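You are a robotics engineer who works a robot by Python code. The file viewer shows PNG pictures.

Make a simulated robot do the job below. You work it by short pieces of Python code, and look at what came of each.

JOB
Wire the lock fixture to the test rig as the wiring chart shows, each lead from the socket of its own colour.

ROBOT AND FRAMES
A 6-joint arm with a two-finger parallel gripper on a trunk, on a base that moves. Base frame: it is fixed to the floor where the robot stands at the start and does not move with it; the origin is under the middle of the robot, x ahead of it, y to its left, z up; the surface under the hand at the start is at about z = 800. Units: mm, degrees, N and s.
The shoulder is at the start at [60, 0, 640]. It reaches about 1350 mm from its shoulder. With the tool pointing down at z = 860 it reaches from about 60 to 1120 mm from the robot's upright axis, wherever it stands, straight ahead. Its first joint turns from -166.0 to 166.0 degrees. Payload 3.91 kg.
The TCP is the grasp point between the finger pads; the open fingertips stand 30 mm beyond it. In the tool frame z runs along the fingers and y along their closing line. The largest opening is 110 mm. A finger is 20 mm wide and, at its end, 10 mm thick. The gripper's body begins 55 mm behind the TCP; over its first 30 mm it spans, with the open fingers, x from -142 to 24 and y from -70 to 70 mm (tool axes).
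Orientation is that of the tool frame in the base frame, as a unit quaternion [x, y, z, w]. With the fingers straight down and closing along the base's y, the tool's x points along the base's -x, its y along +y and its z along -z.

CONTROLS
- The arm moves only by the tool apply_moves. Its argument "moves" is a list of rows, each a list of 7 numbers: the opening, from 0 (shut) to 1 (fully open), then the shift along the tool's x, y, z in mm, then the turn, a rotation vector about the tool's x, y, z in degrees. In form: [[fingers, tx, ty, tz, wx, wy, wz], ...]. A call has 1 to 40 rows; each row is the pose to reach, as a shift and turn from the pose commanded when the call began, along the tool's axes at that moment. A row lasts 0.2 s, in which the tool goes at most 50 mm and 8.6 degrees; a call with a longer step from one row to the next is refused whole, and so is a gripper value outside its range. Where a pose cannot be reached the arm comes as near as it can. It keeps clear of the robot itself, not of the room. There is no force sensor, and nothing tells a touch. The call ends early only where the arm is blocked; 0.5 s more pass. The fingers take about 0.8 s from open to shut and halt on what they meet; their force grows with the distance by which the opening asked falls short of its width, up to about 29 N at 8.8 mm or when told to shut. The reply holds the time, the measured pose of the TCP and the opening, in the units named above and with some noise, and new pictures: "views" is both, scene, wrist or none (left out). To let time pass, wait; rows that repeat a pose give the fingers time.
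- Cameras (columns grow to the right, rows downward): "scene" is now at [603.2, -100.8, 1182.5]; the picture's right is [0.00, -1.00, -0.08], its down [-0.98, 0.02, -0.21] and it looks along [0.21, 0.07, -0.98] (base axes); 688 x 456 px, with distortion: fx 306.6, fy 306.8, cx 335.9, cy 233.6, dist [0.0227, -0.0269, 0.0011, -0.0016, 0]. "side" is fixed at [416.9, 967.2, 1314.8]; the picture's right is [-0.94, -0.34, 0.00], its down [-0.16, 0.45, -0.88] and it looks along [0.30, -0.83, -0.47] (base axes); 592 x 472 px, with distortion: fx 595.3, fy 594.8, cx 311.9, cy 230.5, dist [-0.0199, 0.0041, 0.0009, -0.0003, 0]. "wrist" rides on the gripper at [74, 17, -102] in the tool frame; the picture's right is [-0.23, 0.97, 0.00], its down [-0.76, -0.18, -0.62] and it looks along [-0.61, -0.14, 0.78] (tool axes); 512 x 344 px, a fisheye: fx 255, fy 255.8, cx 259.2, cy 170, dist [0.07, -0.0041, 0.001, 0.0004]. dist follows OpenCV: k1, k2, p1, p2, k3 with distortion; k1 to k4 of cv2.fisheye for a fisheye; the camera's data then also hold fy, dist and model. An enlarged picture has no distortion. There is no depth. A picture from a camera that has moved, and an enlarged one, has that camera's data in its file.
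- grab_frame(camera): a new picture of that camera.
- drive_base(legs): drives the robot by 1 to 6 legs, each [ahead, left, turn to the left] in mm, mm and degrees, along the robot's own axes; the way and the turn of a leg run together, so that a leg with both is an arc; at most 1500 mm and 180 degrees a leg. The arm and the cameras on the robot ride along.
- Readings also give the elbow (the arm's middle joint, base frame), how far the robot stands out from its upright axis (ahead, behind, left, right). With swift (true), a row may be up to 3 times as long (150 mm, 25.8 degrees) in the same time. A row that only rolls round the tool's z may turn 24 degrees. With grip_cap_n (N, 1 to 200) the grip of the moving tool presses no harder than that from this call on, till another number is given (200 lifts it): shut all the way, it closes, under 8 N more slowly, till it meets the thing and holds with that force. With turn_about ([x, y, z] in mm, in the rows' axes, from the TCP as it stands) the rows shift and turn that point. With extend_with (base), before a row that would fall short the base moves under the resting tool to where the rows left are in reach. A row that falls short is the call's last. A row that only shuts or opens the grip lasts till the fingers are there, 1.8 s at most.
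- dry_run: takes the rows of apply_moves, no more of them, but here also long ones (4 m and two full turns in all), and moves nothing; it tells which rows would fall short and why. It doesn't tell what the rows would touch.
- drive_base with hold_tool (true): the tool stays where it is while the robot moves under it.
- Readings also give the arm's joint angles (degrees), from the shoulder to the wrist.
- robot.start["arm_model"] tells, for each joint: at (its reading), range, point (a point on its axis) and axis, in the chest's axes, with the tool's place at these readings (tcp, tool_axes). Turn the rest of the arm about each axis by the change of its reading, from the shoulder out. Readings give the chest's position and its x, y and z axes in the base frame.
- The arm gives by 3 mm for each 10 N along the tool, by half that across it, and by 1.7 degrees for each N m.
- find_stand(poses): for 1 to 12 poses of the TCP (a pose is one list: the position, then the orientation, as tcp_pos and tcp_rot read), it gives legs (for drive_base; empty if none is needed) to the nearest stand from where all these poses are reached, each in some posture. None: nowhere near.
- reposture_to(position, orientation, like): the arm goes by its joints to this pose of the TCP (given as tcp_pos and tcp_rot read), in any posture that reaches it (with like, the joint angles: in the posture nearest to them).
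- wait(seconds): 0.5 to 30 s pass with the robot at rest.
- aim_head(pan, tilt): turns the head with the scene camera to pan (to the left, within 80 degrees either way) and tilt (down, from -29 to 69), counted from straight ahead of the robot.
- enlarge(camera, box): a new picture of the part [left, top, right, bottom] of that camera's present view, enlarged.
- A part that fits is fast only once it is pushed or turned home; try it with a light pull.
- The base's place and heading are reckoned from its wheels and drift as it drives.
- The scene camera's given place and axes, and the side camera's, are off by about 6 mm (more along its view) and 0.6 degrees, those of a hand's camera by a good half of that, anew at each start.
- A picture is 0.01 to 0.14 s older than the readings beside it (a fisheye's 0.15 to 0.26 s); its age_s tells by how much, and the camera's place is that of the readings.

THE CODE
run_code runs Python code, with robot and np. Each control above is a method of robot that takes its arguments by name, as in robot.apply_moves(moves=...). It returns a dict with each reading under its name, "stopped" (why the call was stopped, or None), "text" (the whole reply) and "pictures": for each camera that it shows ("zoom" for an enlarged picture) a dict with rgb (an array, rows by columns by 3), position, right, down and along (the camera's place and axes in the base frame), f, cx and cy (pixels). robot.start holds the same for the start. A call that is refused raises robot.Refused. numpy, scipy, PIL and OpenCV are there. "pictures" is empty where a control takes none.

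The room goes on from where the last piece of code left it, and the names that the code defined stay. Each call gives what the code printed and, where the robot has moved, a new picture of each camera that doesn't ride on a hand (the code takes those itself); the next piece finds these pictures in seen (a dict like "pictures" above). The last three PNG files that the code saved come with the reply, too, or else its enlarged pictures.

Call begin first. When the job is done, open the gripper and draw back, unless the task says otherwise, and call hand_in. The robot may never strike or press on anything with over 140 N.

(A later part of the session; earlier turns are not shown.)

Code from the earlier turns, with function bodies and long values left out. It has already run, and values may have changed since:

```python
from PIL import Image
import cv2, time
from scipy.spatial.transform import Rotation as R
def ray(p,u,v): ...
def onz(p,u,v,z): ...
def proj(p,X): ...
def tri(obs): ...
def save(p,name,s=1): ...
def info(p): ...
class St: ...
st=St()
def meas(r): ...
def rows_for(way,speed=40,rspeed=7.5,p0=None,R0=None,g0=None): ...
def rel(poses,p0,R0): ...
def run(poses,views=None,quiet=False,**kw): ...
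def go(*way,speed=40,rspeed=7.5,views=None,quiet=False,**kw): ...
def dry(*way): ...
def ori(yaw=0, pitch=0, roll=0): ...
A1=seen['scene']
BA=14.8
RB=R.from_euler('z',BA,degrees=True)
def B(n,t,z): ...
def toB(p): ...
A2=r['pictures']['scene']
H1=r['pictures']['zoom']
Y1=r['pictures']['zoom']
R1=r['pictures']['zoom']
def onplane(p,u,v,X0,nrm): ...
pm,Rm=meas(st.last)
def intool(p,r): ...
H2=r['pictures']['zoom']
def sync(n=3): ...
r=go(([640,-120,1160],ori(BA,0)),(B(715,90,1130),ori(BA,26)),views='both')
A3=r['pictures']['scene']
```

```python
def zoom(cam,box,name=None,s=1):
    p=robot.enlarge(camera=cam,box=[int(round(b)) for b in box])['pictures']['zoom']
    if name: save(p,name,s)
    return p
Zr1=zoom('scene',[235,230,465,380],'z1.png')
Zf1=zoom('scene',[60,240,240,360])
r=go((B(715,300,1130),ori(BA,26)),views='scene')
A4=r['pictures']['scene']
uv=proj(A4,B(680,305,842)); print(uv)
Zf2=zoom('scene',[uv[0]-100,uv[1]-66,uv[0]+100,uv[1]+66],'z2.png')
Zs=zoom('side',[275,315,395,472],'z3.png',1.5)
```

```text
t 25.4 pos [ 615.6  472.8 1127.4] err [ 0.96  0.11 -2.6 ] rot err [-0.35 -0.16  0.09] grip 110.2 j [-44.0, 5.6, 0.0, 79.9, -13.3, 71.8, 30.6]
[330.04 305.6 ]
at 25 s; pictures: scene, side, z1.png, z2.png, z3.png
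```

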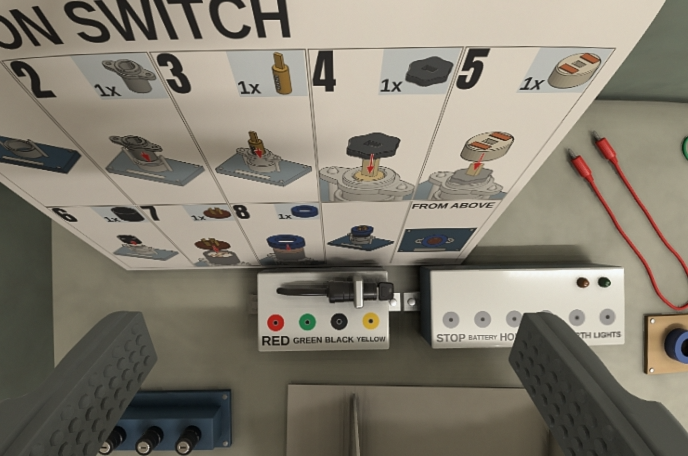

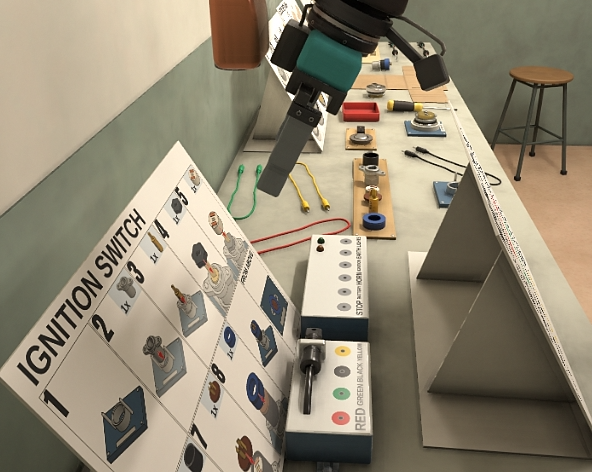

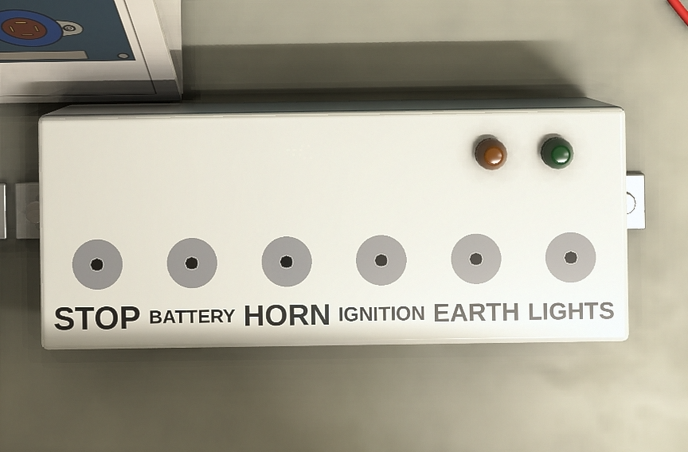

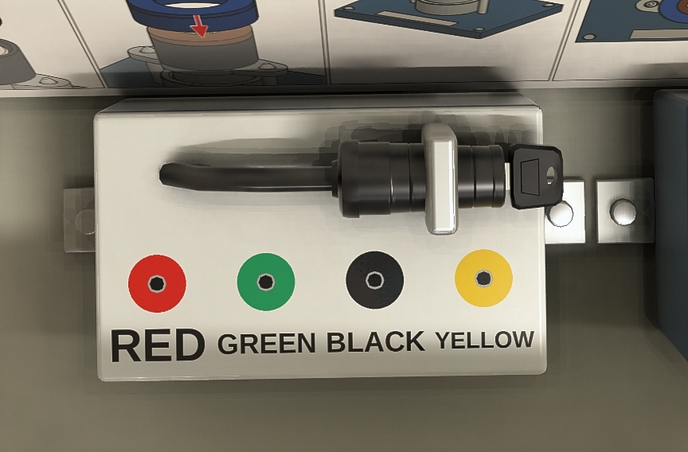

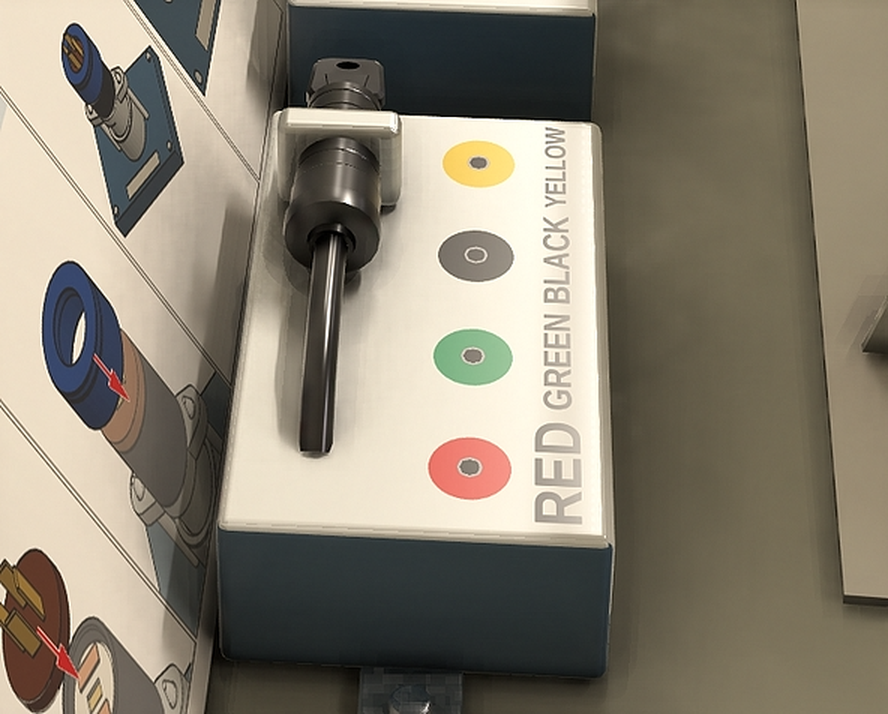

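```python
def T(obs):
    X,e=tri(obs); return toB(X),e
zs=lambda u,v:(Zs,u/1.5,v/1.5)
for n,a,b in [('R',(157,283),(469,467)),('G',(265,282),(473,356)),('K',(374,280),(476,255)),('Y',(484,278),(478,162))]:
    print(n,T([(Zf2,*a),zs(*b)]))
print('K hand only',T([(Zf2,374,280),(A3,155,319.5)]),'Y',T([(Zf2,484,278),(A3,186.5,319)]))
for n,a,b in [('STOP',(97,264),(451,319.7)),('BAT',(191.5,263),(482.3,319.3)),('HORN',(286.5,261.5),None),('IGN',(381,260),None),('EARTH',(476,259),(576.5,317.5)),('LIGHTS',(570.5,257.5),(607,317))]:
    print(n,toB(onz(Zr1,*a,842)), T([(Zr1,*a),(A4,*b)]) if b else '')
print('bracket front top',T([(Zf2,441,232),zs(400,120)]),'back',T([(Zf2,441,126),zs(280,116)]))
print('key',T([(Zf2,552,177),zs(347,64)]))
print('tail',T([(Zf2,163,175),zs(317,450)]))
print('box',[toB(onz(Zf2,*a,842)) for a in [(94,112),(99,381),(547,375),(543,106)]])
print('rig',[toB(onz(Zr1,*a,842)) for a in [(39,116),(44,349),(629,341),(625,108)]])
print('ign card bottom',[toB(onz(A4,*a,802)) for a in [(126,270),(463,264)]], toB(onz(A3,290,262,802)),toB(onz(A3,296,112,802)))
print('chart base',toB(onz(A3,455,389,802)),toB(onz(A4,288,385,802)))
print('chart top',toB([514.87,78.5,1060.]),'ign top',toB([807.74,359.78,1061.06]),toB([698.25,762.55,1057.23]))
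print('wall',toB(onz(A3,400,97,800)),toB(onz(A2,400,50,800)),'edge',toB(onz(A1,55,388,800)),toB(onz(A1,688,386,800)))
for n,a in dict(g1tip=(524,59),g1rear=(478,65),g2tip=(535,101),g2rear=(487,106),gloop=(228,120),r1tip=(56,131),r1rear=(69,162),r2tip=(92,107),r2rear=(105,135),rloop=(197,369),y1tip=(252,262),y1rear=(297,249),y2tip=(262,313),y2rear=(311,299),yloop=(585,195)).items(): print(n,toB(onz(A2,*a,805)))
```

```text
R (array([659.76, 365.56, 840.58]), [1.1, 1.1])
G (array([660.35, 330.22, 841.6 ]), [1.2, 1.2])
K (array([661.14, 294.7 , 842.36]), [1.3, 1.3])
Y (array([662.05, 259.  , 843.2 ]), [1.3, 1.3])
K hand only (array([660.65, 294.9 , 834.46]), [0.5, 0.5]) Y (array([661.76, 258.55, 836.22]), [0.4, 0.4])
STOP [665.15 166.26 842.  ] (array([663.34, 167.49, 836.43]), [0.3, 0.3])
BAT [665.61 130.99 842.  ] (array([663.76, 131.68, 836.07]), [0.2, 0.2])
HORN [666.26  95.5  842.  ] 
IGN [666.9   60.18 842.  ] 
EARTH [667.36  24.64 842.  ] (array([665.84,  23.59, 836.63]), [0.1, 0.1])
LIGHTS [668.01 -10.74 842.  ] (array([666.41, -12.26, 836.95]), [0.2, 0.2])
bracket front top (array([682.67, 274.92, 868.69]), [1.7, 1.7]) back (array([714.2 , 274.94, 868.01]), [1.9, 1.9])
key (array([698.41, 240.16, 859.42]), [0.8, 0.8])
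tail (array([695.41, 363.64, 841.21]), [0.8, 0.8])
box [array([716.78, 386.1 , 842.  ]), array([629.43, 384.25, 842.  ]), array([631.47, 238.65, 842.  ]), array([718.99, 240.16, 842.  ])]
rig [array([720.35, 188.09, 842.  ]), array([633.37, 185.92, 842.  ]), array([636.82, -32.75, 842.  ]), array([724.  , -30.97, 842.  ])]
ign card bottom [array([715.02, 557.83, 802.  ]), array([722.94, 139.36, 802.  ])] [723.4  147.29 802.  ] [910.43 140.29 802.  ]
chart base [566.14 -59.18 802.  ] [572.49 357.36 802.  ]
chart top [ 517.84  -55.63 1060.  ] ign top [ 872.85  141.51 1061.06] [ 869.87  558.89 1057.23]
wall [930.75  10.09 800.  ] [ 930.01 -315.3   800.  ] edge [308.26 643.49 800.  ] [ 321.15 -428.31  800.  ]
g1tip [ 909.95 -414.    805.  ]
g1rear [ 906.59 -377.08  805.  ]
g2tip [ 871.3  -417.56  805.  ]
g2rear [ 868.84 -380.57  805.  ]
gloop [ 867.71 -167.42  805.  ]
r1tip [866.14  -7.57 805.  ]
r1rear [835.32 -26.67 805.  ]
r2tip [887.82 -39.37 805.  ]
r2rear [859.24 -56.82 805.  ]
rloop [ 669.08 -158.3   805.  ]
y1tip [ 746.28 -194.77  805.  ]
y1rear [ 755.84 -229.54  805.  ]
y2tip [ 708.39 -204.5   805.  ]
y2rear [ 718.42 -240.98  805.  ]
yloop [ 793.   -442.98  805.  ]
at 25 s; pictures: none, as the robot has not moved
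```

```python
import datetime; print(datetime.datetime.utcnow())
def camR(p): 
    M=np.stack([p['right'],p['down'],p['along']],1); return R.from_matrix(M)
for i in range(6):
    r=go((B(715,300-35*(i+1),1130),None),views='both',quiet=True)
    pm,Rm=meas(r); s=r['pictures']['scene']; w=r['pictures']['wrist']
    print(pm-st.p, np.degrees((st.R.inv()*Rm).as_rotvec()), '|',st.R.inv().apply(s['position']-st.p),np.degrees((st.R.inv()*camR(s)).as_rotvec()),'|',st.R.inv().apply(w['position']-st.p), camR(s).inv().apply(w['position']-s['position']))
for i in range(3):
    r=robot.grab_frame(camera='scene'); print(r['text'][:200], r['pictures']['scene']['position'])
for i in range(3):
    r=go((None,None),views='scene',quiet=True); print(r['tcp_pos'],r['tcp_rot'],r['pictures']['scene']['position'])
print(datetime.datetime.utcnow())
```

```text
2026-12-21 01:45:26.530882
[ 1.01  0.95 -3.9 ] [ 0.14  0.15 -0.33] | [-65.48   0.74 -29.48] [-20.29  20.52 -88.56] | [ 74.93  16.29 -98.18] [-16.12 156.26  -0.24]
[ 1.97  0.39 -4.  ] [ 0.15  0.04 -0.33] | [-64.66   0.45 -28.54] [-20.3   20.48 -88.62] | [ 74.9   17.52 -97.84] [-17.8  155.73  -1.2 ]
[ 0.93  0.23 -3.2 ] [ 0.07  0.02 -0.19] | [-65.36   0.51 -30.98] [-20.32  20.48 -88.58] | [ 75.5   17.   -98.91] [-17.15 156.3    0.65]
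[ 1.59  0.96 -2.5 ] [ 0.07  0.02 -0.19] | [-65.59   0.54 -29.65] [-20.4   20.45 -88.54] | [ 74.24  16.91 -99.51] [-16.96 156.24  -1.43]
[ 0.75  0.1  -1.8 ] [ 0.06 -0.09 -0.31] | [-65.44   0.74 -30.72] [-20.32  20.45 -88.56] | [  75.22   16.83 -100.  ] [-16.69 156.73  -0.69]
[ 1.11 -0.36 -0.3 ] [ 0.06 -0.09 -0.31] | [-65.46  -0.41 -32.05] [-20.32  20.49 -88.57] | [  73.93   15.83 -101.7 ] [-16.84 155.76  -1.55]
taken [ 711.7  280.7 1187.5]
taken [ 711.7  280.7 1187.5]
taken [ 711.7  280.7 1187.5]
[668.4, 268.2, 1129.3] [-0.128, 0.966, 0.028, 0.224] [ 711.2  280.4 1187.1]
[668.4, 268.2, 1129.3] [-0.128, 0.966, 0.028, 0.224] [ 711.1  280.4 1187. ]
[668.4, 268.2, 1129.3] [-0.128, 0.966, 0.028, 0.224] [ 711.1  280.4 1187.1]
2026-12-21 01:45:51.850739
at 31 s; pictures: scene, side
```

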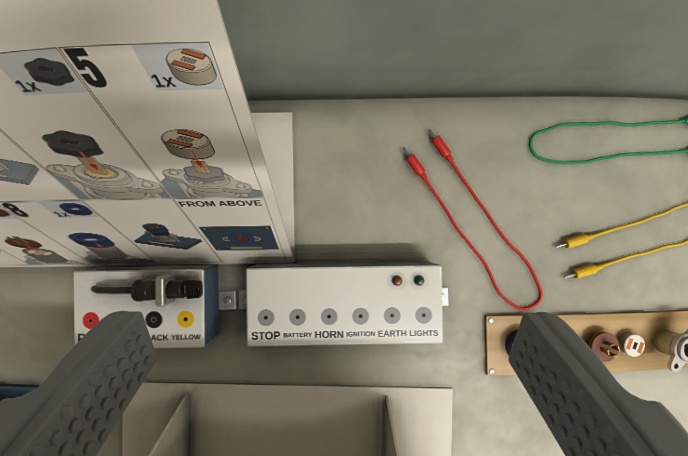

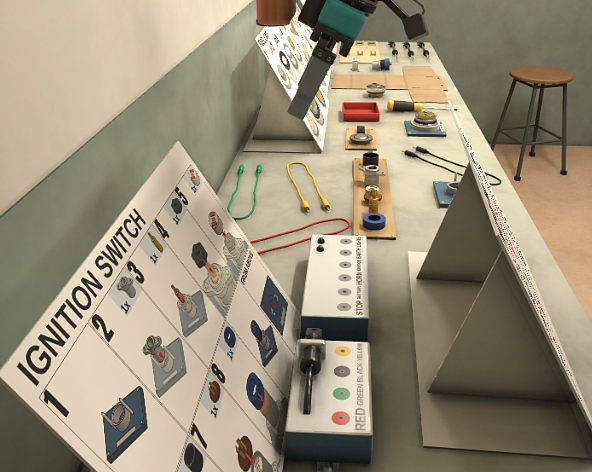

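```python
from scipy.optimize import least_squares
AM=robot.start['arm_model']; AT=np.array(AM['at']); AP=np.array(AM['point']); AX=np.array(AM['axis'])
JI=[0,1,3,4,5,6]
TR0=R.from_matrix(np.array(AM['tool_axes']).T); TP0=np.array(AM['tcp'])
def fk(q,chest=None):
    cp,cR=chest if chest is not None else (np.array(st.last['chest position']),R.from_matrix(np.array(st.last['chest axes']).T))
    Rm=cR.as_matrix(); t=cp.copy(); pts={}
    for i in JI:
        pts[i]=Rm@AP[i]+t
        Ri=cv2.Rodrigues(AX[i]/np.linalg.norm(AX[i])*np.radians(q[i]-AT[i]))[0]
        t=t+Rm@(AP[i]-Ri@AP[i]); Rm=Rm@Ri
        pts[('ax',i)]=Rm@AX[i]
    return Rm@TP0+t,R.from_matrix(Rm)*TR0,pts
def ik(p,Rr,q0,chest=None):
    q=np.array(q0,float)
    for it in range(30):
        pp,RR,pts=fk(q,chest)
        e=np.r_[p-pp,200*(Rr*RR.inv()).as_rotvec()]
        if np.linalg.norm(e)<0.05: break
        J=np.array([np.r_[np.cross(pts[('ax',i)],pp-pts[i]),200*pts[('ax',i)]] for i in JI]).T
        dq=np.degrees(np.linalg.solve(J.T@J+25*np.eye(6),J.T@e)); m=np.abs(dq).max()
        q[JI]+=dq*min(1,15/m)
    return q,np.linalg.norm(e)
# obstacles in bench frame: (name, centre, half sizes, rotation)
OBS=[]
def obox(name,n0,n1,t0,t1,z0,z1): OBS.append((name,np.array([n0+n1,t0+t1,z0+z1])/2,np.abs([n1-n0,t1-t0,z1-z0])/2,np.eye(3)))
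def ocard(name,nb,t0,t1,L=301):
    Rm=R.from_euler('y',30,degrees=True).as_matrix()
    OBS.append((name,np.array([nb+L/4,(t0+t1)/2,800+L*.433]),np.array([3,abs(t1-t0)/2,L/2]),Rm))
ocard('chart',370,-60,365); ocard('igncard',721,138,562); ocard('fuelcard',738,-960,-535)
obox('gusset',480,562,-10,310,800,900); obox('gusset2',480,535,-10,310,900,1000)
obox('rig',633,724,-33,188,800,842); obox('lamps',700,716,-16,26,842,855)
obox('fixture',629,719,238,386,800,842); obox('lock',683,715,232,310,842,869); obox('tail',690,703,310,366,842,860)
obox('board',578,656,-490,-110,800,850); obox('jig',420,520,-345,-235,800,850); obox('board2',630,730,-700,-540,800,835)
obox('wall',930,1100,-2500,900,0,2500); obox('bench',312,930,-2500,645,755,800)
def handpts(g):
    w=110*g/2; P=[]
    for s in (1,-1):
        for x in (-10,10):
            for z in (30,15,0,-25,-55):
                P+= [(x,s*w,z,0,'finger'),(x,s*(w+(10 if z>10 else 20)),z,0,'finger')]
    for x in (-24,24):
        for y in (-70,-35,0,35,70):
            for z in (-55,-100): P.append((x,y,z,0,'body'))
    P+=[(-68,y,-52,22,'head') for y in (-6,6)]+[(-85,y,-88,24,'head') for y in (-6,6)]+[(-86,0,-134,18,'head'),(-35,0,-72,14,'head')]
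    P+=[(80,18,-118,20,'wcam'),(55,12,-125,10,'wcam'),(0,0,-125,38,'wrist'),(0,0,-160,38,'wrist')]
    return np.array([p[:4] for p in P],float),[p[4] for p in P]
def bodypts(p,Rr,g,q,chest=None):
    H,names=handpts(g); X=p+Rr.apply(H[:,:3]); rad=list(H[:,3]); X=list(X)
    pp,RR,pts=fk(q,chest); W=pts[5]; a=pts[('ax',4)]; b=pts[('ax',5)]
    for s in (-25,0,25): X.append(W+b*s); rad.append(48); names.append('wristjoint')
    for d in range(30,540,20): X.append(W-a*d); rad.append(46 if d<250 else 56); names.append('forearm')
    for s in np.linspace(0,1,25): X.append(pts[1]*(1-s)+pts[3]*s); rad.append(75); names.append('upper')
    return np.array(X),np.array(rad),names
def clear(p,Rr,g,q,chest=None):
    X,rad,names=bodypts(p,Rr,g,q,chest); Xb=toB(X); out={}
    for name,c,h,Rm in OBS:
        L=np.abs((Xb-c)@Rm)-h
        d=np.linalg.norm(np.maximum(L,0),axis=1)+np.minimum(L.max(1),0)-rad
        for i in np.where(d<60)[0]:
            k=(names[i],name); out[k]=min(out.get(k,1e9),d[i])
    return out
def check(*way,chest=None,q0=None,p0=None,R0=None,lim=35,show=True):
    ps=rows_for(way,20,5,p0,R0); q=np.array(st.last['joint angles'] if q0 is None else q0,float); worst={}; Q=[];em=0
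    for p,Rr,g in ps:
        q,e=ik(p,Rr,q,chest); Q.append(q); em=max(em,e)
        for k,d in clear(p,Rr,g,q,chest).items(): worst[k]=min(worst.get(k,1e9),d)
    Q=np.array(Q); rg=np.array(AM['range']); mar=np.minimum(Q-rg[:,0],rg[:,1]-Q)[:,JI].min(0)
    if show: print('clear',[(k[0]+'-'+k[1],round(d)) for k,d in sorted(worst.items(),key=lambda a:a[1]) if d<lim],'jmargin',mar.round(0),'ikerr %.1f'%em,'qend',Q[-1].round(0),'min|pitch|',np.abs(Q[:,5]).min().round(0))
    return worst,Q
pp,RR,_=fk(st.last['joint angles']); print(pp-st.last['tcp_pos'],np.degrees((RR.inv()*meas(st.last)[1]).as_rotvec()))
CAL=[(B(700,-60,1130),ori(BA,26)),(B(720,-100,980),ori(BA+0,20)),(B(740,-110,960),ori(BA+60,35)),(B(740,-110,960),ori(BA+100,45)),(B(720,0,940),ori(BA+90,10)),(B(700,40,920),ori(BA+90,0)),(B(740,20,930),ori(BA+30,0)),(B(720,20,930),ori(BA-30,0)),(B(690,40,920),ori(BA-90,0)),(B(690,-60,940),ori(BA-90,-15))]
q=None;p0=None;R0=None
for c in CAL:
    w,Q=check(c,q0=q,p0=p0,R0=R0); q=Q[-1];p0,R0=c
```

```text
[-0.96 -0.6   1.96] [-0.22 -0.06  0.  ]
clear [] jmargin [140.  80.  57. 160.  47. 163.] ikerr 0.0 qend [-10.  -4.   0.  90.   2.  68.  -5.] min|pitch| 67.0
clear [] jmargin [154.  81.  46. 161.  49. 163.] ikerr 0.0 qend [ -7.   0.   0. 101.   3.  59.  -9.] min|pitch| 59.0
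clear [] jmargin [158.  84.  45. 128.  44.  83.] ikerr 0.0 qend [  3.   6.   0.  99.  36.  71. -89.] min|pitch| 58.0
clear [] jmargin [160.  91.  49. 124.  17.  51.] ikerr 0.0 qend [   4.   15.    0.   89.   39.   98. -121.] min|pitch| 74.0
clear [] jmargin [151.  91.  51. 128.  20.  53.] ikerr 0.0 qend [-13.   7.   0.  96.  10.  77. -94.] min|pitch| 77.0
clear [] jmargin [144.  89.  47. 157.  39.  81.] ikerr 0.0 qend [-20.   5.   0. 100.   0.  75. -85.] min|pitch| 75.0
clear [] jmargin [144.  90.  47. 164.  39.  92.] ikerr 0.0 qend [-18.   9.   0.  95.   0.  76. -27.] min|pitch| 75.0
clear [] jmargin [146.  91.  50. 164.  39. 139.] ikerr 0.0 qend [-18.   7.   0.  97.   0.  76.  33.] min|pitch| 76.0
clear [] jmargin [144.  88.  46. 164.  39.  77.] ikerr 0.0 qend [-20.   4.   0. 101.   0.  74.  95.] min|pitch| 74.0
clear [] jmargin [146.  88.  46. 149.  36.  80.] ikerr 0.0 qend [-6.  5.  0. 99. 15. 79. 78.] min|pitch| 75.0
at 31 s; pictures: none, as the robot has not moved
```

```python
def shot():
    r=robot.wait(seconds=0.5); st.last=r
    s=robot.grab_frame(camera='scene')['pictures']['scene']; w=robot.grab_frame(camera='wrist')['pictures']['wrist']
    return dict(scene=s,wrist=w,p=np.array(r['tcp_pos']),R=R.from_quat(r['tcp_rot']),cp=st.p.copy(),cR=st.R,w=r['grip_width'],q=r['joint angles'])
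def sheet(ims,name,cols=3,w=460):
    ims=[Image.fromarray(i) for i in ims]; h=int(w*ims[0].height/ims[0].width)
    S=Image.new('RGB',(cols*w,h*((len(ims)+cols-1)//cols)))
    for k,i in enumerate(ims): S.paste(i.resize((w,h),Image.LANCZOS),(k%cols*w,k//cols*h))
    S.save(name)
CV=[]
for c in CAL:
    go(c,speed=30); CV.append(shot())
sheet([c['scene']['rgb'] for c in CV],'c1.png',4,400); sheet([c['wrist']['rgb'] for c in CV],'c2.png',4,400)
```

```text
t 33.0 pos [ 692.1  119.7 1128. ] err [-0.  -1.1 -2. ] rot err [-0.05 -0.12  0.28] grip 110.2 j [-10.1, -3.8, 0.0, 90.3, 2.2, 67.4, -5.3]
t 36.0 pos [722.5  84.5 977.5] err [ 0.84 -2.74 -2.5 ] rot err [-0.14 -0.12 -0.  ] grip 110.2 j [-6.5, 0.3, 0.0, 100.7, 3.2, 59.0, -9.4]
t 38.8 pos [744.   80.9 956.8] err [ 0.45 -1.78 -3.2 ] rot err [-0.25 -0.19 -0.03] grip 110.2 j [2.7, 6.1, 0.0, 98.7, 36.2, 70.3, -88.6]
t 41.2 pos [744.1  81.4 956.8] err [ 0.55 -1.28 -3.2 ] rot err [-0.16 -0.28  0.11] grip 110.2 j [3.7, 15.2, 0.0, 89.3, 38.7, 98.2, -121.0]
t 43.2 pos [699.1 183.8 936.6] err [ 2.99 -0.12 -3.4 ] rot err [-0.32 -0.18 -0.2 ] grip 110.2 j [-13.2, 6.8, 0.0, 96.5, 9.9, 76.9, -93.7]
t 44.9 pos [669.2 217.5 917.5] err [ 2.64  0.02 -2.5 ] rot err [-0.32 -0.04 -0.26] grip 110.2 j [-19.8, 5.5, 0.0, 99.9, -0.3, 74.5, -84.8]
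t 47.6 pos [710.6 209.3 927.6] err [ 0.26  0.93 -2.4 ] rot err [-0.36 -0.03  0.12] grip 110.2 j [-17.9, 8.9, 0.0, 94.7, -0.3, 76.3, -26.9]
t 50.6 pos [692.7 203.6 926.1] err [ 1.7   0.34 -3.9 ] rot err [-0.31  0.27 -0.09] grip 110.2 j [-17.9, 7.1, 0.0, 96.9, -0.2, 76.1, 33.2]
t 53.3 pos [657.1 215.3 918. ] err [ 0.21  0.37 -2.  ] rot err [-0.32 -0.04  0.06] grip 110.2 j [-20.0, 4.4, 0.0, 101.1, -0.3, 74.4, 95.1]
t 55.1 pos [682.8 117.6 935.7] err [ 0.37 -0.65 -4.3 ] rot err [-0.34  0.07 -0.11] grip 110.2 j [-6.2, 4.7, 0.0, 99.4, 14.8, 78.4, 78.1]
at 56 s; pictures: scene, side, c1.png, c2.png
```

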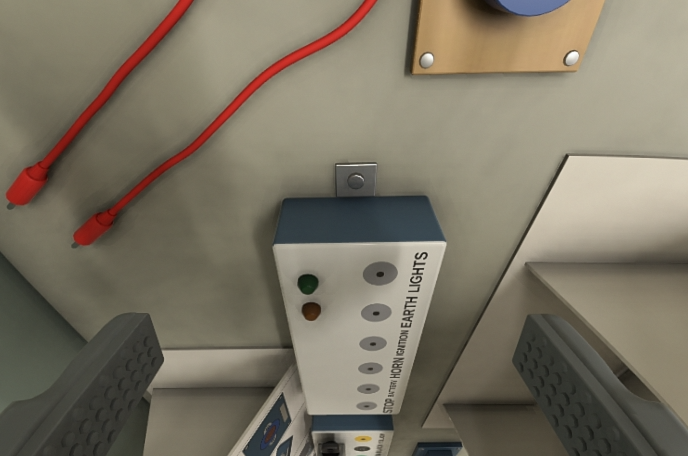

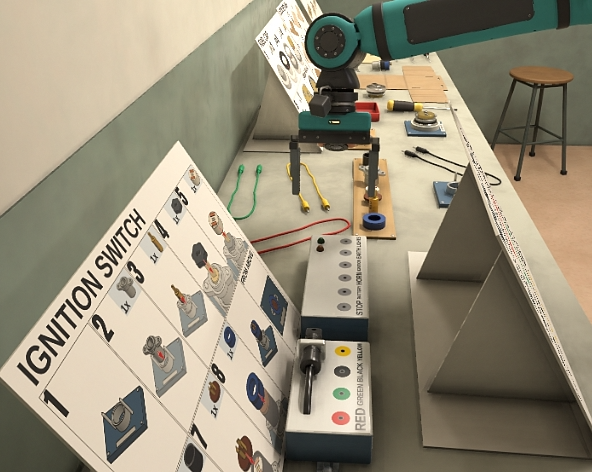

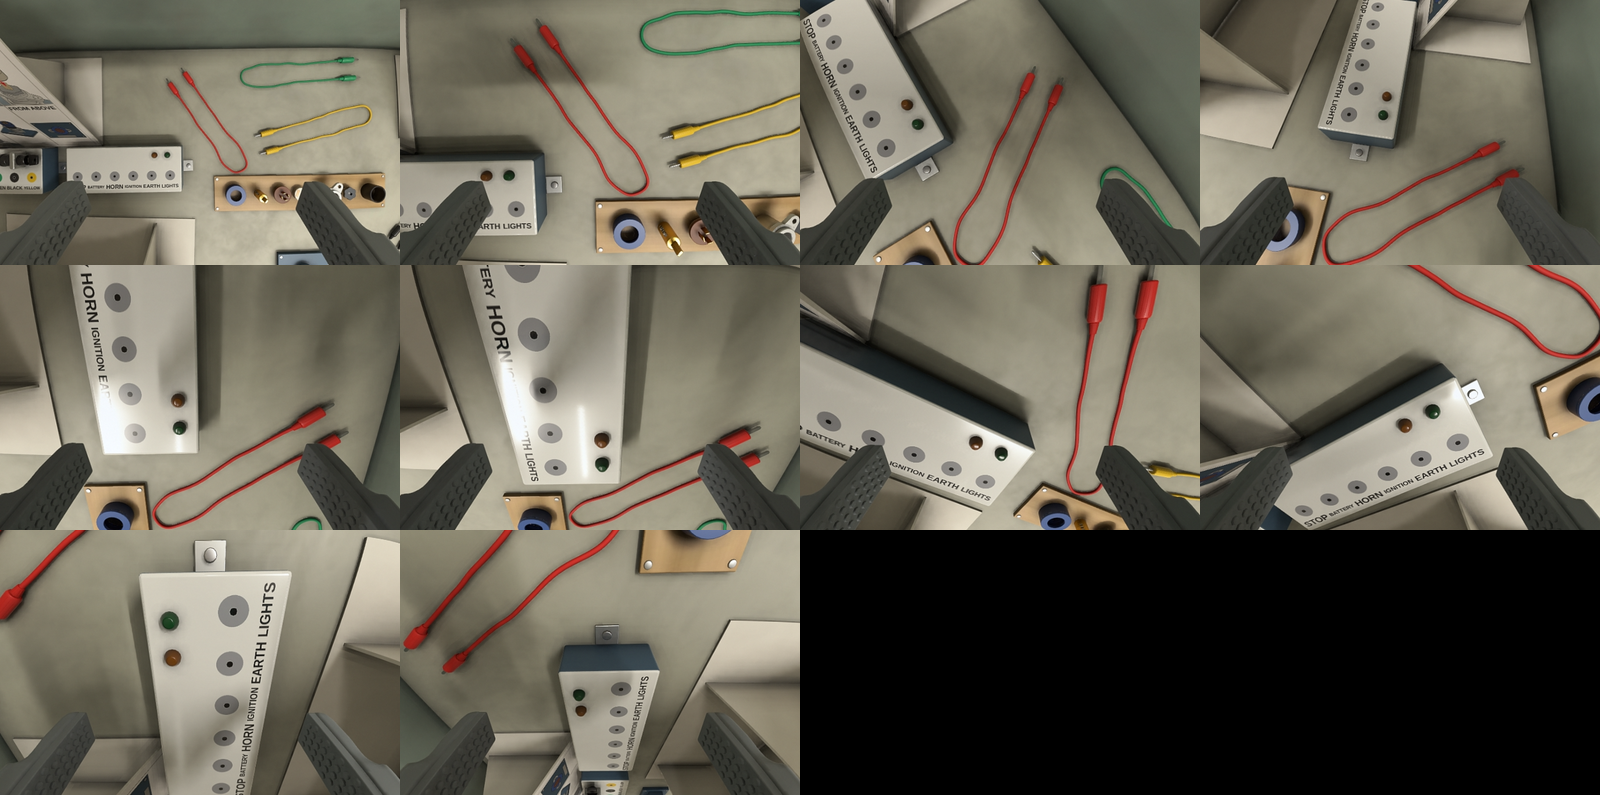

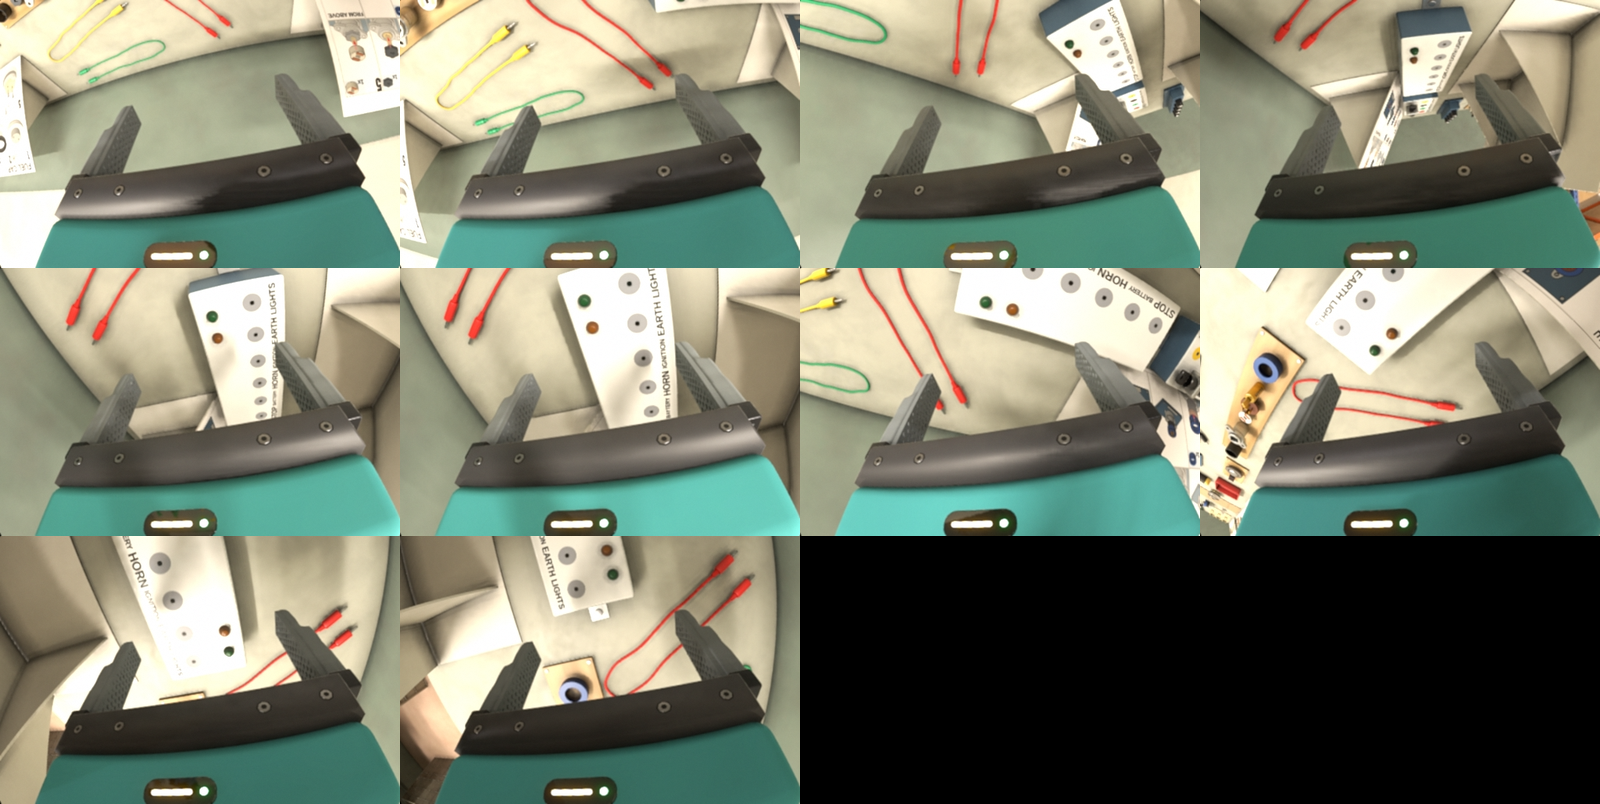

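```python
def ortho(p,c,half,res,z=None):
    # top-down patch in bench frame: up = +n, left = +t
    hn,ht=(half,half) if np.isscalar(half) else half
    a=np.arange(-hn,hn+1e-6,res); b=np.arange(-ht,ht+1e-6,res)
    N,Tt=np.meshgrid(c[0]-a,c[1]-b,indexing='ij')
    X=RB.apply(np.stack([N.ravel(),Tt.ravel(),np.full(N.size,c[2])],1))
    uv=proj(p,X).reshape(len(a),len(b),2).astype(np.float32)
    return cv2.remap(p['rgb'],uv[...,0],uv[...,1],cv2.INTER_CUBIC)
def findsock(p,c,half=24,res=0.25):
    X=B(*c)
    if (X-p['position'])@p['along']<20: return None
    im=ortho(p,c,half,res); g=im.min(2).astype(np.float32)
    k=int(11.5/res); yy,xx=np.mgrid[-k:k+1,-k:k+1]*res; rr=np.hypot(xx,yy)
    tp=np.where(rr<9.5,0.5,1.0); tp[rr<2.1]=0.1; tp=cv2.GaussianBlur(tp.astype(np.float32),(0,0),1.5)
    m=cv2.matchTemplate(g,tp,cv2.TM_CCOEFF_NORMED); _,mx,_,(j,i)=cv2.minMaxLoc(m)
    if not(0<i<m.shape[0]-1 and 0<j<m.shape[1]-1): return None
    di=(m[i-1,j]-m[i+1,j])/(2*(m[i-1,j]-2*m[i,j]+m[i+1,j])); dj=(m[i,j-1]-m[i,j+1])/(2*(m[i,j-1]-2*m[i,j]+m[i,j+1]))
    cc=np.array([c[0]+half-(i+di+k)*res,c[1]+half-(j+dj+k)*res,c[2]])
    return cc,proj(p,B(*cc)),mx
RIG0=[np.array([663.3+0.62*i,167.5-36*i,837]) for i in range(6)]
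OB=[]
for vi,c in enumerate(CV):
    for cam in ('scene','wrist'):
        s=''
        for k,x in enumerate(RIG0):
            f=findsock(c[cam],x)
            if f and f[2]>0.88: OB.append((vi,cam,k,f[1])); s+=' %d:(%.1f,%.1f|%.2f)'%(k,*(f[0]-x)[:2],f[2])
        print(vi,cam,s)
```

```text
0 scene  1:(1.2,-0.4|0.97) 2:(1.1,-0.1|0.97) 3:(1.2,0.2|0.97) 4:(1.1,0.4|0.97) 5:(1.2,0.6|0.97)
0 wrist 
1 scene  5:(0.9,0.7|0.96)
1 wrist 
2 scene  0:(3.0,-0.1|0.97) 1:(2.9,0.6|0.97) 2:(2.8,1.2|0.97) 3:(2.8,1.8|0.97) 4:(2.7,2.3|0.97) 5:(2.7,2.7|0.97)
2 wrist  3:(-1.4,11.5|0.96) 4:(-1.0,10.0|0.96) 5:(-0.7,8.5|0.97)
3 scene  0:(0.7,3.4|0.97) 1:(0.7,3.7|0.97) 2:(0.6,4.1|0.97) 3:(0.6,4.4|0.97) 4:(0.6,4.6|0.97) 5:(0.6,4.8|0.97)
3 wrist  3:(-3.7,11.9|0.93) 4:(-3.4,10.5|0.95) 5:(-3.1,9.1|0.95)
4 scene  2:(1.1,-1.1|0.96) 3:(1.0,-0.6|0.97)
4 wrist  0:(-3.9,7.3|0.93) 1:(-3.6,6.5|0.96) 2:(-3.5,5.3|0.97) 3:(-3.2,4.2|0.97) 4:(-3.0,3.0|0.96) 5:(-2.7,1.9|0.94)
5 scene  4:(0.9,-2.0|0.95) 5:(0.8,-1.8|0.96)
5 wrist  1:(-0.8,3.2|0.97) 2:(-0.1,1.9|0.90) 3:(0.2,1.2|0.91) 4:(0.1,-0.3|0.93) 5:(0.4,-1.2|0.92)
6 scene  1:(-1.8,-1.3|0.96) 3:(-2.0,-0.6|0.96) 4:(-2.1,-0.4|0.96) 5:(-2.2,-0.4|0.96)
6 wrist  0:(-2.8,6.8|0.96) 1:(-2.5,5.1|0.96) 2:(-2.2,3.6|0.96) 3:(-1.5,2.4|0.92)
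7 scene  0:(-2.7,2.3|0.97) 1:(-2.7,2.5|0.97) 2:(-2.6,2.7|0.96) 3:(-2.6,3.0|0.96) 4:(-2.6,3.0|0.95) 5:(-2.5,3.1|0.95)
7 wrist  4:(-1.5,-0.3|0.96) 5:(-1.2,-1.3|0.91)
8 scene  0:(-0.0,4.4|0.95) 1:(0.1,4.7|0.95) 4:(0.5,4.7|0.95) 5:(0.6,4.9|0.94)
8 wrist 
9 scene  0:(-0.7,10.8|0.96) 1:(-0.5,10.3|0.97) 2:(-0.3,9.5|0.97) 3:(-0.2,9.2|0.97) 4:(0.0,8.5|0.95) 5:(0.4,8.1|0.92)
9 wrist  4:(-1.2,1.7|0.96) 5:(-0.6,0.5|0.90)
at 56 s; pictures: none, as the robot has not moved
```

```python
NOM={}
for cam in ('scene','wrist'):
    P=np.array([c['R'].inv().apply(c[cam]['position']-c['p']) for c in CV]); Rs=R.concatenate([c['R'].inv()*camR(c[cam]) for c in CV])
    NOM[cam]=(P.mean(0),Rs.mean()); print(cam,P.mean(0),P.std(0),np.degrees((Rs.mean().inv()*Rs).as_rotvec()).std(0))
def toolpose(c):
    Rt=R.concatenate([camR(c[k])*NOM[k][1].inv() for k in ('scene','wrist')]).mean()
    ps=[c['p']]+[c[k]['position']-Rt.apply(NOM[k][0]) for k in ('scene','wrist')]
    return np.mean(ps,0),Rt
def withpose(p,pos,Rc):
    q=dict(p); M=Rc.as_matrix(); q['position']=pos; q['right'],q['down'],q['along']=M[:,0],M[:,1],M[:,2]; return q
TP=[toolpose(c) for c in CV]
def unpack(x):
    cams={k:(NOM[k][0]+x[6*i:6*i+3],NOM[k][1]*R.from_rotvec(np.radians(x[6*i+3:6*i+6]))) for i,k in enumerate(('scene','wrist'))}
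    S=[B(x[12]+x[15]*k,x[13]-x[16]*k,x[14]) for k in range(6)]
    V=[(TP[i][0]+x[17+6*i:20+6*i],R.from_rotvec(np.radians(x[20+6*i:23+6*i]))*TP[i][1]) for i in range(len(CV))]
    return cams,S,V
def res(x):
    cams,S,V=unpack(x); out=[]
    for vi,cam,k,uv in OB:
        p,Rt=V[vi]; q=withpose(CV[vi][cam],p+Rt.apply(cams[cam][0]),Rt*cams[cam][1]); out+=list((proj(q,S[k])-uv)/0.25)
    out+=list(x[0:3]/6)+list(x[3:6]/0.8)+list(x[6:9]/4)+list(x[9:12]/0.5)
    for i in range(len(CV)): out+=list(x[17+6*i:20+6*i]/0.6)+list(x[20+6*i:23+6*i]/0.08)
    return np.array(out)
x0=np.r_[np.zeros(12),663.3,167.5,837,0.62,36,np.zeros(6*len(CV))]
sol=least_squares(res,x0,loss='soft_l1'); x=sol.x
cov=np.linalg.inv(sol.jac.T@sol.jac)
print(x[:17]); print(np.sqrt(np.diag(cov))[:17]); print(x[17:].reshape(-1,6)); print('px rms',np.sqrt(np.mean((sol.fun[:2*len(OB)]*.25)**2)))
CAMS,SOCK,_=unpack(x); print(CAMS['scene'][0],CAMS['wrist'][0])
```

```text
scene [-65.85   0.42 -33.  ] [0.92 0.64 0.51] [0.04 0.07 0.06]
wrist [  74.01   17.45 -102.37] [1.33 1.31 0.78] [0.03 0.06 0.07]
[ -3.03  -1.13  -7.17  -0.01  -0.35  -0.18  -1.88   0.61  -1.42   0.18  -0.33   0.02 662.98 168.02 844.02   0.75  35.9 ]
[0.47 0.41 1.33 0.06 0.09 0.2  0.67 0.61 1.5  0.14 0.18 0.16 0.67 0.78 1.11 0.12 0.16]
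[[ 0.33 -0.04 -0.62 -0.03 -0.04 -0.02]
 [ 0.03  0.34  0.08  0.01  0.   -0.01]
 [ 0.09 -0.33  0.36  0.02  0.01 -0.02]
 [ 0.46 -0.6   1.16  0.    0.   -0.  ]
 [-0.02 -0.02  1.13 -0.02  0.    0.1 ]
 [-1.04  0.39  0.37 -0.01  0.01  0.06]
 [ 0.04 -0.2  -0.66 -0.02 -0.02  0.01]
 [-0.2  -0.14 -0.44  0.01  0.   -0.11]
 [-0.   -0.05 -0.02 -0.01 -0.    0.02]
 [-0.08  1.09 -0.97  0.03  0.   -0.06]]
px rms 0.22731526966464388
[-68.88  -0.71 -40.18] [  72.13   18.06 -103.79]
at 56 s; pictures: none, as the robot has not moved
```

```python
def fix(c,p=None,cam=None):
    # corrected camera of shot c; p: optional zoom picture
    pt,Rt=toolpose(c); src=c[cam] if p is None else p
    return withpose(src,pt+Rt.apply(CAMS[cam][0]),Rt*CAMS[cam][1])
def tcam(p,cam): return withpose(p,CAMS[cam][0],CAMS[cam][1])
def look():
    c=shot(); c['tp'],c['tR']=toolpose(c); c['S']=fix(c,cam='scene'); c['W']=fix(c,cam='wrist'); st.c=c; return c
def zoomat(cam,Xtool,half,name=None,s=1):
    base=tcam(CV[0][cam],cam); uv=proj(base,Xtool); h,w=base['rgb'].shape[:2]; hv=half*h/w
    u=min(max(uv[0],half),w-half); v=min(max(uv[1],hv),h-hv)
    return zoom(cam,[u-half,v-hv,u+half,v+hv],name,s)
def mark(p,pts,col=(255,0,255),s=1):
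    im=np.ascontiguousarray(p['rgb'].copy())
    if s!=1: im=cv2.resize(im,None,fx=s,fy=s,interpolation=cv2.INTER_CUBIC)
    for uv in np.atleast_2d(proj(p,pts)):
        u,v=(uv+.5)*s-.5
        if abs(u)<1e4 and abs(v)<1e4: cv2.drawMarker(im,(int(round(u)),int(round(v))),col,cv2.MARKER_CROSS,9,1)
    return im
check((B(760,-150,950),ori(BA+0,0),26/110))
go((B(760,-150,950),ori(BA+0,0),26/110),speed=30)
c=look(); w=c['w']/2; print(w)
FC=[(x,s*w,z) for x in (-10,10) for s in (1,-1) for z in (30,20,10,0)]
zs_=zoomat('scene',[0,0,20],110); zw_=zoomat('wrist',[0,0,20],70)
print(info(zw_))
save(mark(tcam(zs_,'scene'),FC,s=1.5),'z1.png'); save(c['wrist'],'w.png',2); save(zw_,'z2.png',2)
```

```text
clear [] jmargin [158.  89.  48. 150.  33.  99.] ikerr 0.0 qend [ -4.  12.   0.  89.   0.  79. -11.] min|pitch| 79.0
t 58.7 pos [772.6  48.5 948.2] err [-0.5  -0.62 -1.8 ] rot err [-0.26  0.2   0.02] grip 26.6 j [-4.0, 11.7, 0.0, 88.9, -0.3, 79.5, -10.7]
13.3
{'position': array([ 698.4,   47. , 1049.3]), 'right': array([-0.03,  1.  , -0.01]), 'down': array([0.78, 0.03, 0.62]), 'along': array([ 0.62,  0.01, -0.78]), 'f': 889.8, 'cx': 256.6, 'cy': 376.8, 'age_s': 0.207, 'rgb': (512, 512, 3)}
at 59 s; pictures: scene, side, z1.png, w.png, z2.png
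```

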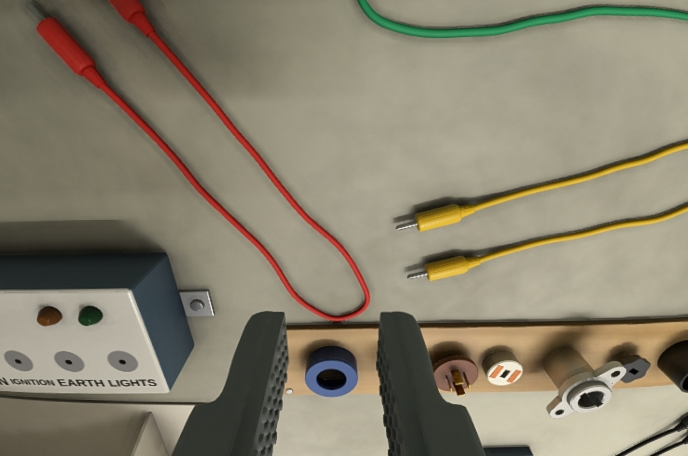

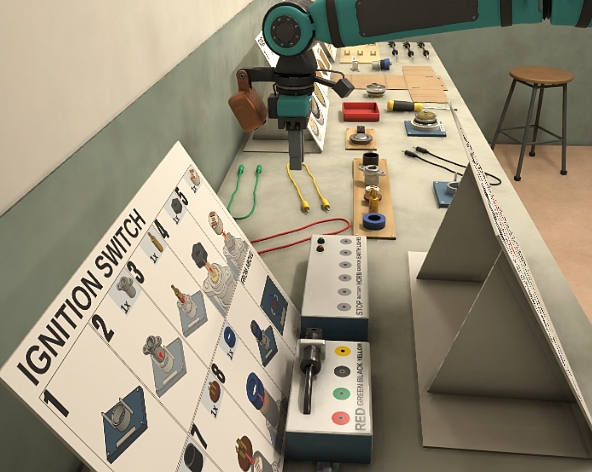

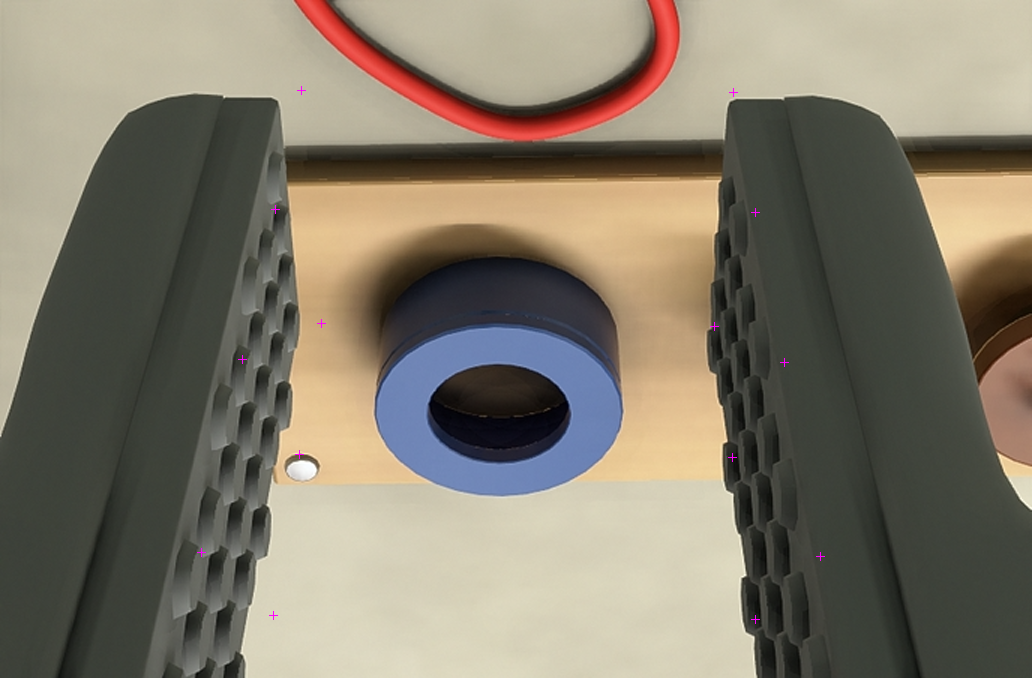

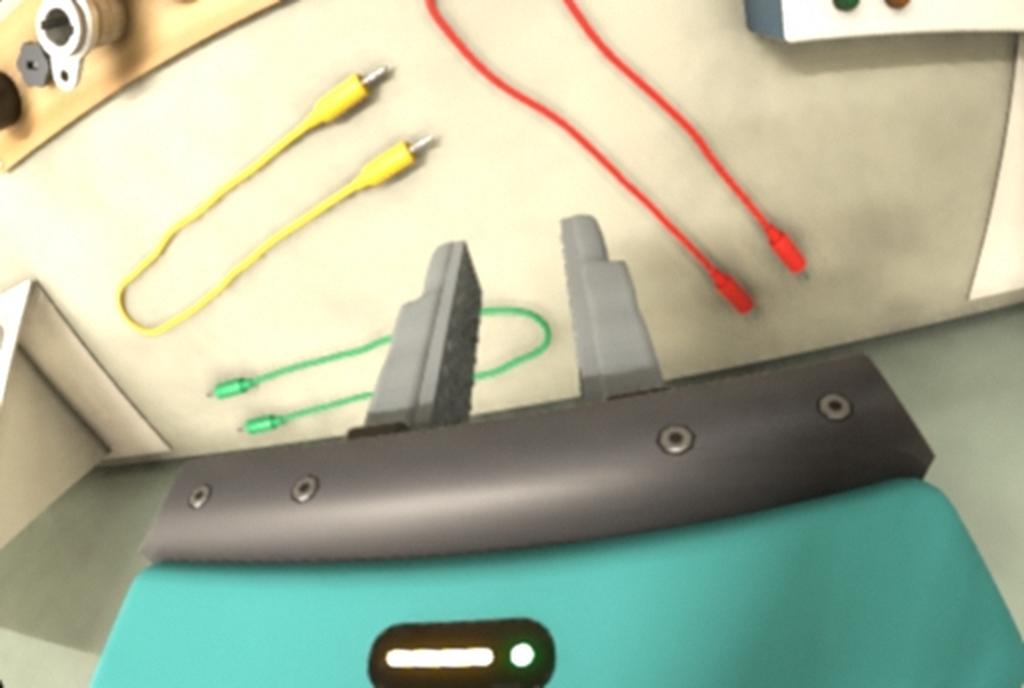

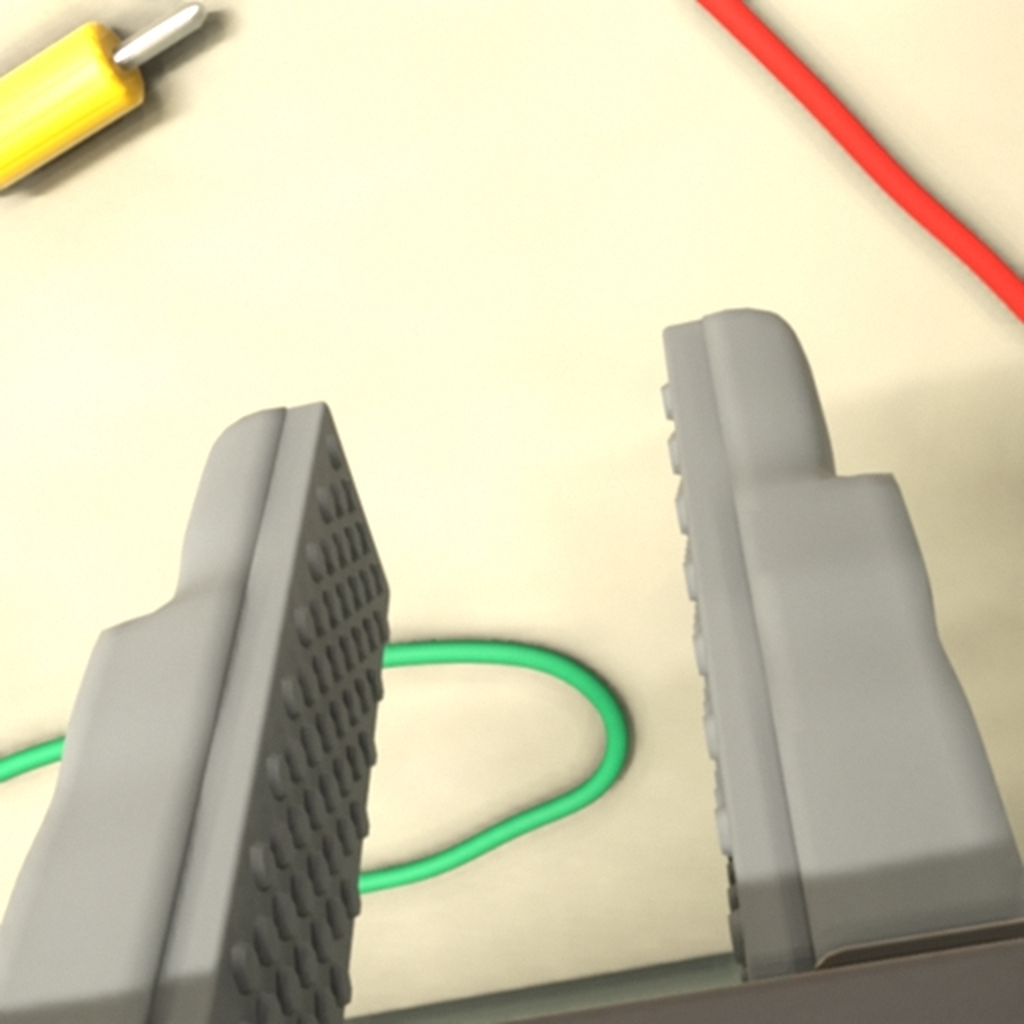

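```python
def relrot(z,base): return camR(base).inv()*camR(z)
FO=[('scene',zs_,relrot(zs_,c['scene']),(275/1.5,99/1.5),(-1,1)),('scene',zs_,relrot(zs_,c['scene']),(731/1.5,100/1.5),(-1,-1)),
    ('wrist',zw_,relrot(zw_,c['wrist']),(324/2,403/2),(1,-1)),('wrist',zw_,relrot(zw_,c['wrist']),(665/2,329/2),(1,1)),('wrist',zw_,relrot(zw_,c['wrist']),(389/2,592/2),(-1,-1))]
def res2(y):
    x=y[:-3]; hx,hy,hz=y[-3:]; out=list(res(x)); cams,_,_=unpack(x)
    for cam,z,rr,uv,(sx,sy) in FO:
        out+=list((proj(withpose(z,cams[cam][0],cams[cam][1]*rr),[sx*hx,sy*hy,hz])-np.array(uv))/1.5)
    out+=[(hx-9.7)/0.5,(hy-13.8)/0.5,(hz-29.7)/0.5]
    return np.array(out)
sol2=least_squares(res2,np.r_[x,9.7,13.8,29.7],loss='soft_l1'); y=sol2.x
print(y[:17],y[-3:]); print(sol2.fun[-13:]); print(np.sqrt(np.diag(np.linalg.inv(sol2.jac.T@sol2.jac)))[:17])
CAMS,SOCK,_=unpack(y[:-3]); print(CAMS['scene'][0],CAMS['wrist'][0])
def Z(cam,X=None,half=60,name=None,s=1,tool=False):
    # corrected zoom about world point X (or tool point); needs a fresh look()
    c=st.c; Xt=np.array(X,float) if tool else c['tR'].inv().apply(np.array(X,float)-c['tp'])
    z=zoomat(cam,Xt,half,name,s); rr=relrot(z,c[cam]) if cam=='wrist' else R.identity()
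    out=withpose(z,c['tp']+c['tR'].apply(CAMS[cam][0]),c['tR']*CAMS[cam][1]*rr)
    out['tool']=withpose(z,CAMS[cam][0],CAMS[cam][1]*rr)
    return out
c=look()
Ys=Z('scene',B(735,-220,806),70,'z1.png',1.5); Yw=Z('wrist',B(735,-220,806),55,'z2.png',2)
```

```text
[ -3.06  -2.    -7.26  -0.03  -0.43  -0.12  -1.51  -0.1   -1.63   0.2   -0.33   0.11 662.92 168.34 843.73   0.72  36.01] [ 9.57 14.12 29.59]
[ 0.19 -0.21  1.43  0.3   0.63 -0.28 -1.09 -0.06  0.1  -0.18 -0.25  0.63 -0.22]
[0.34 0.22 0.66 0.06 0.08 0.17 0.5  0.47 0.81 0.13 0.16 0.14 0.66 0.75 0.65 0.11 0.14]
[-68.91  -1.58 -40.26] [  72.5    17.35 -104.  ]
at 60 s; pictures: scene, side, z1.png, z2.png
```

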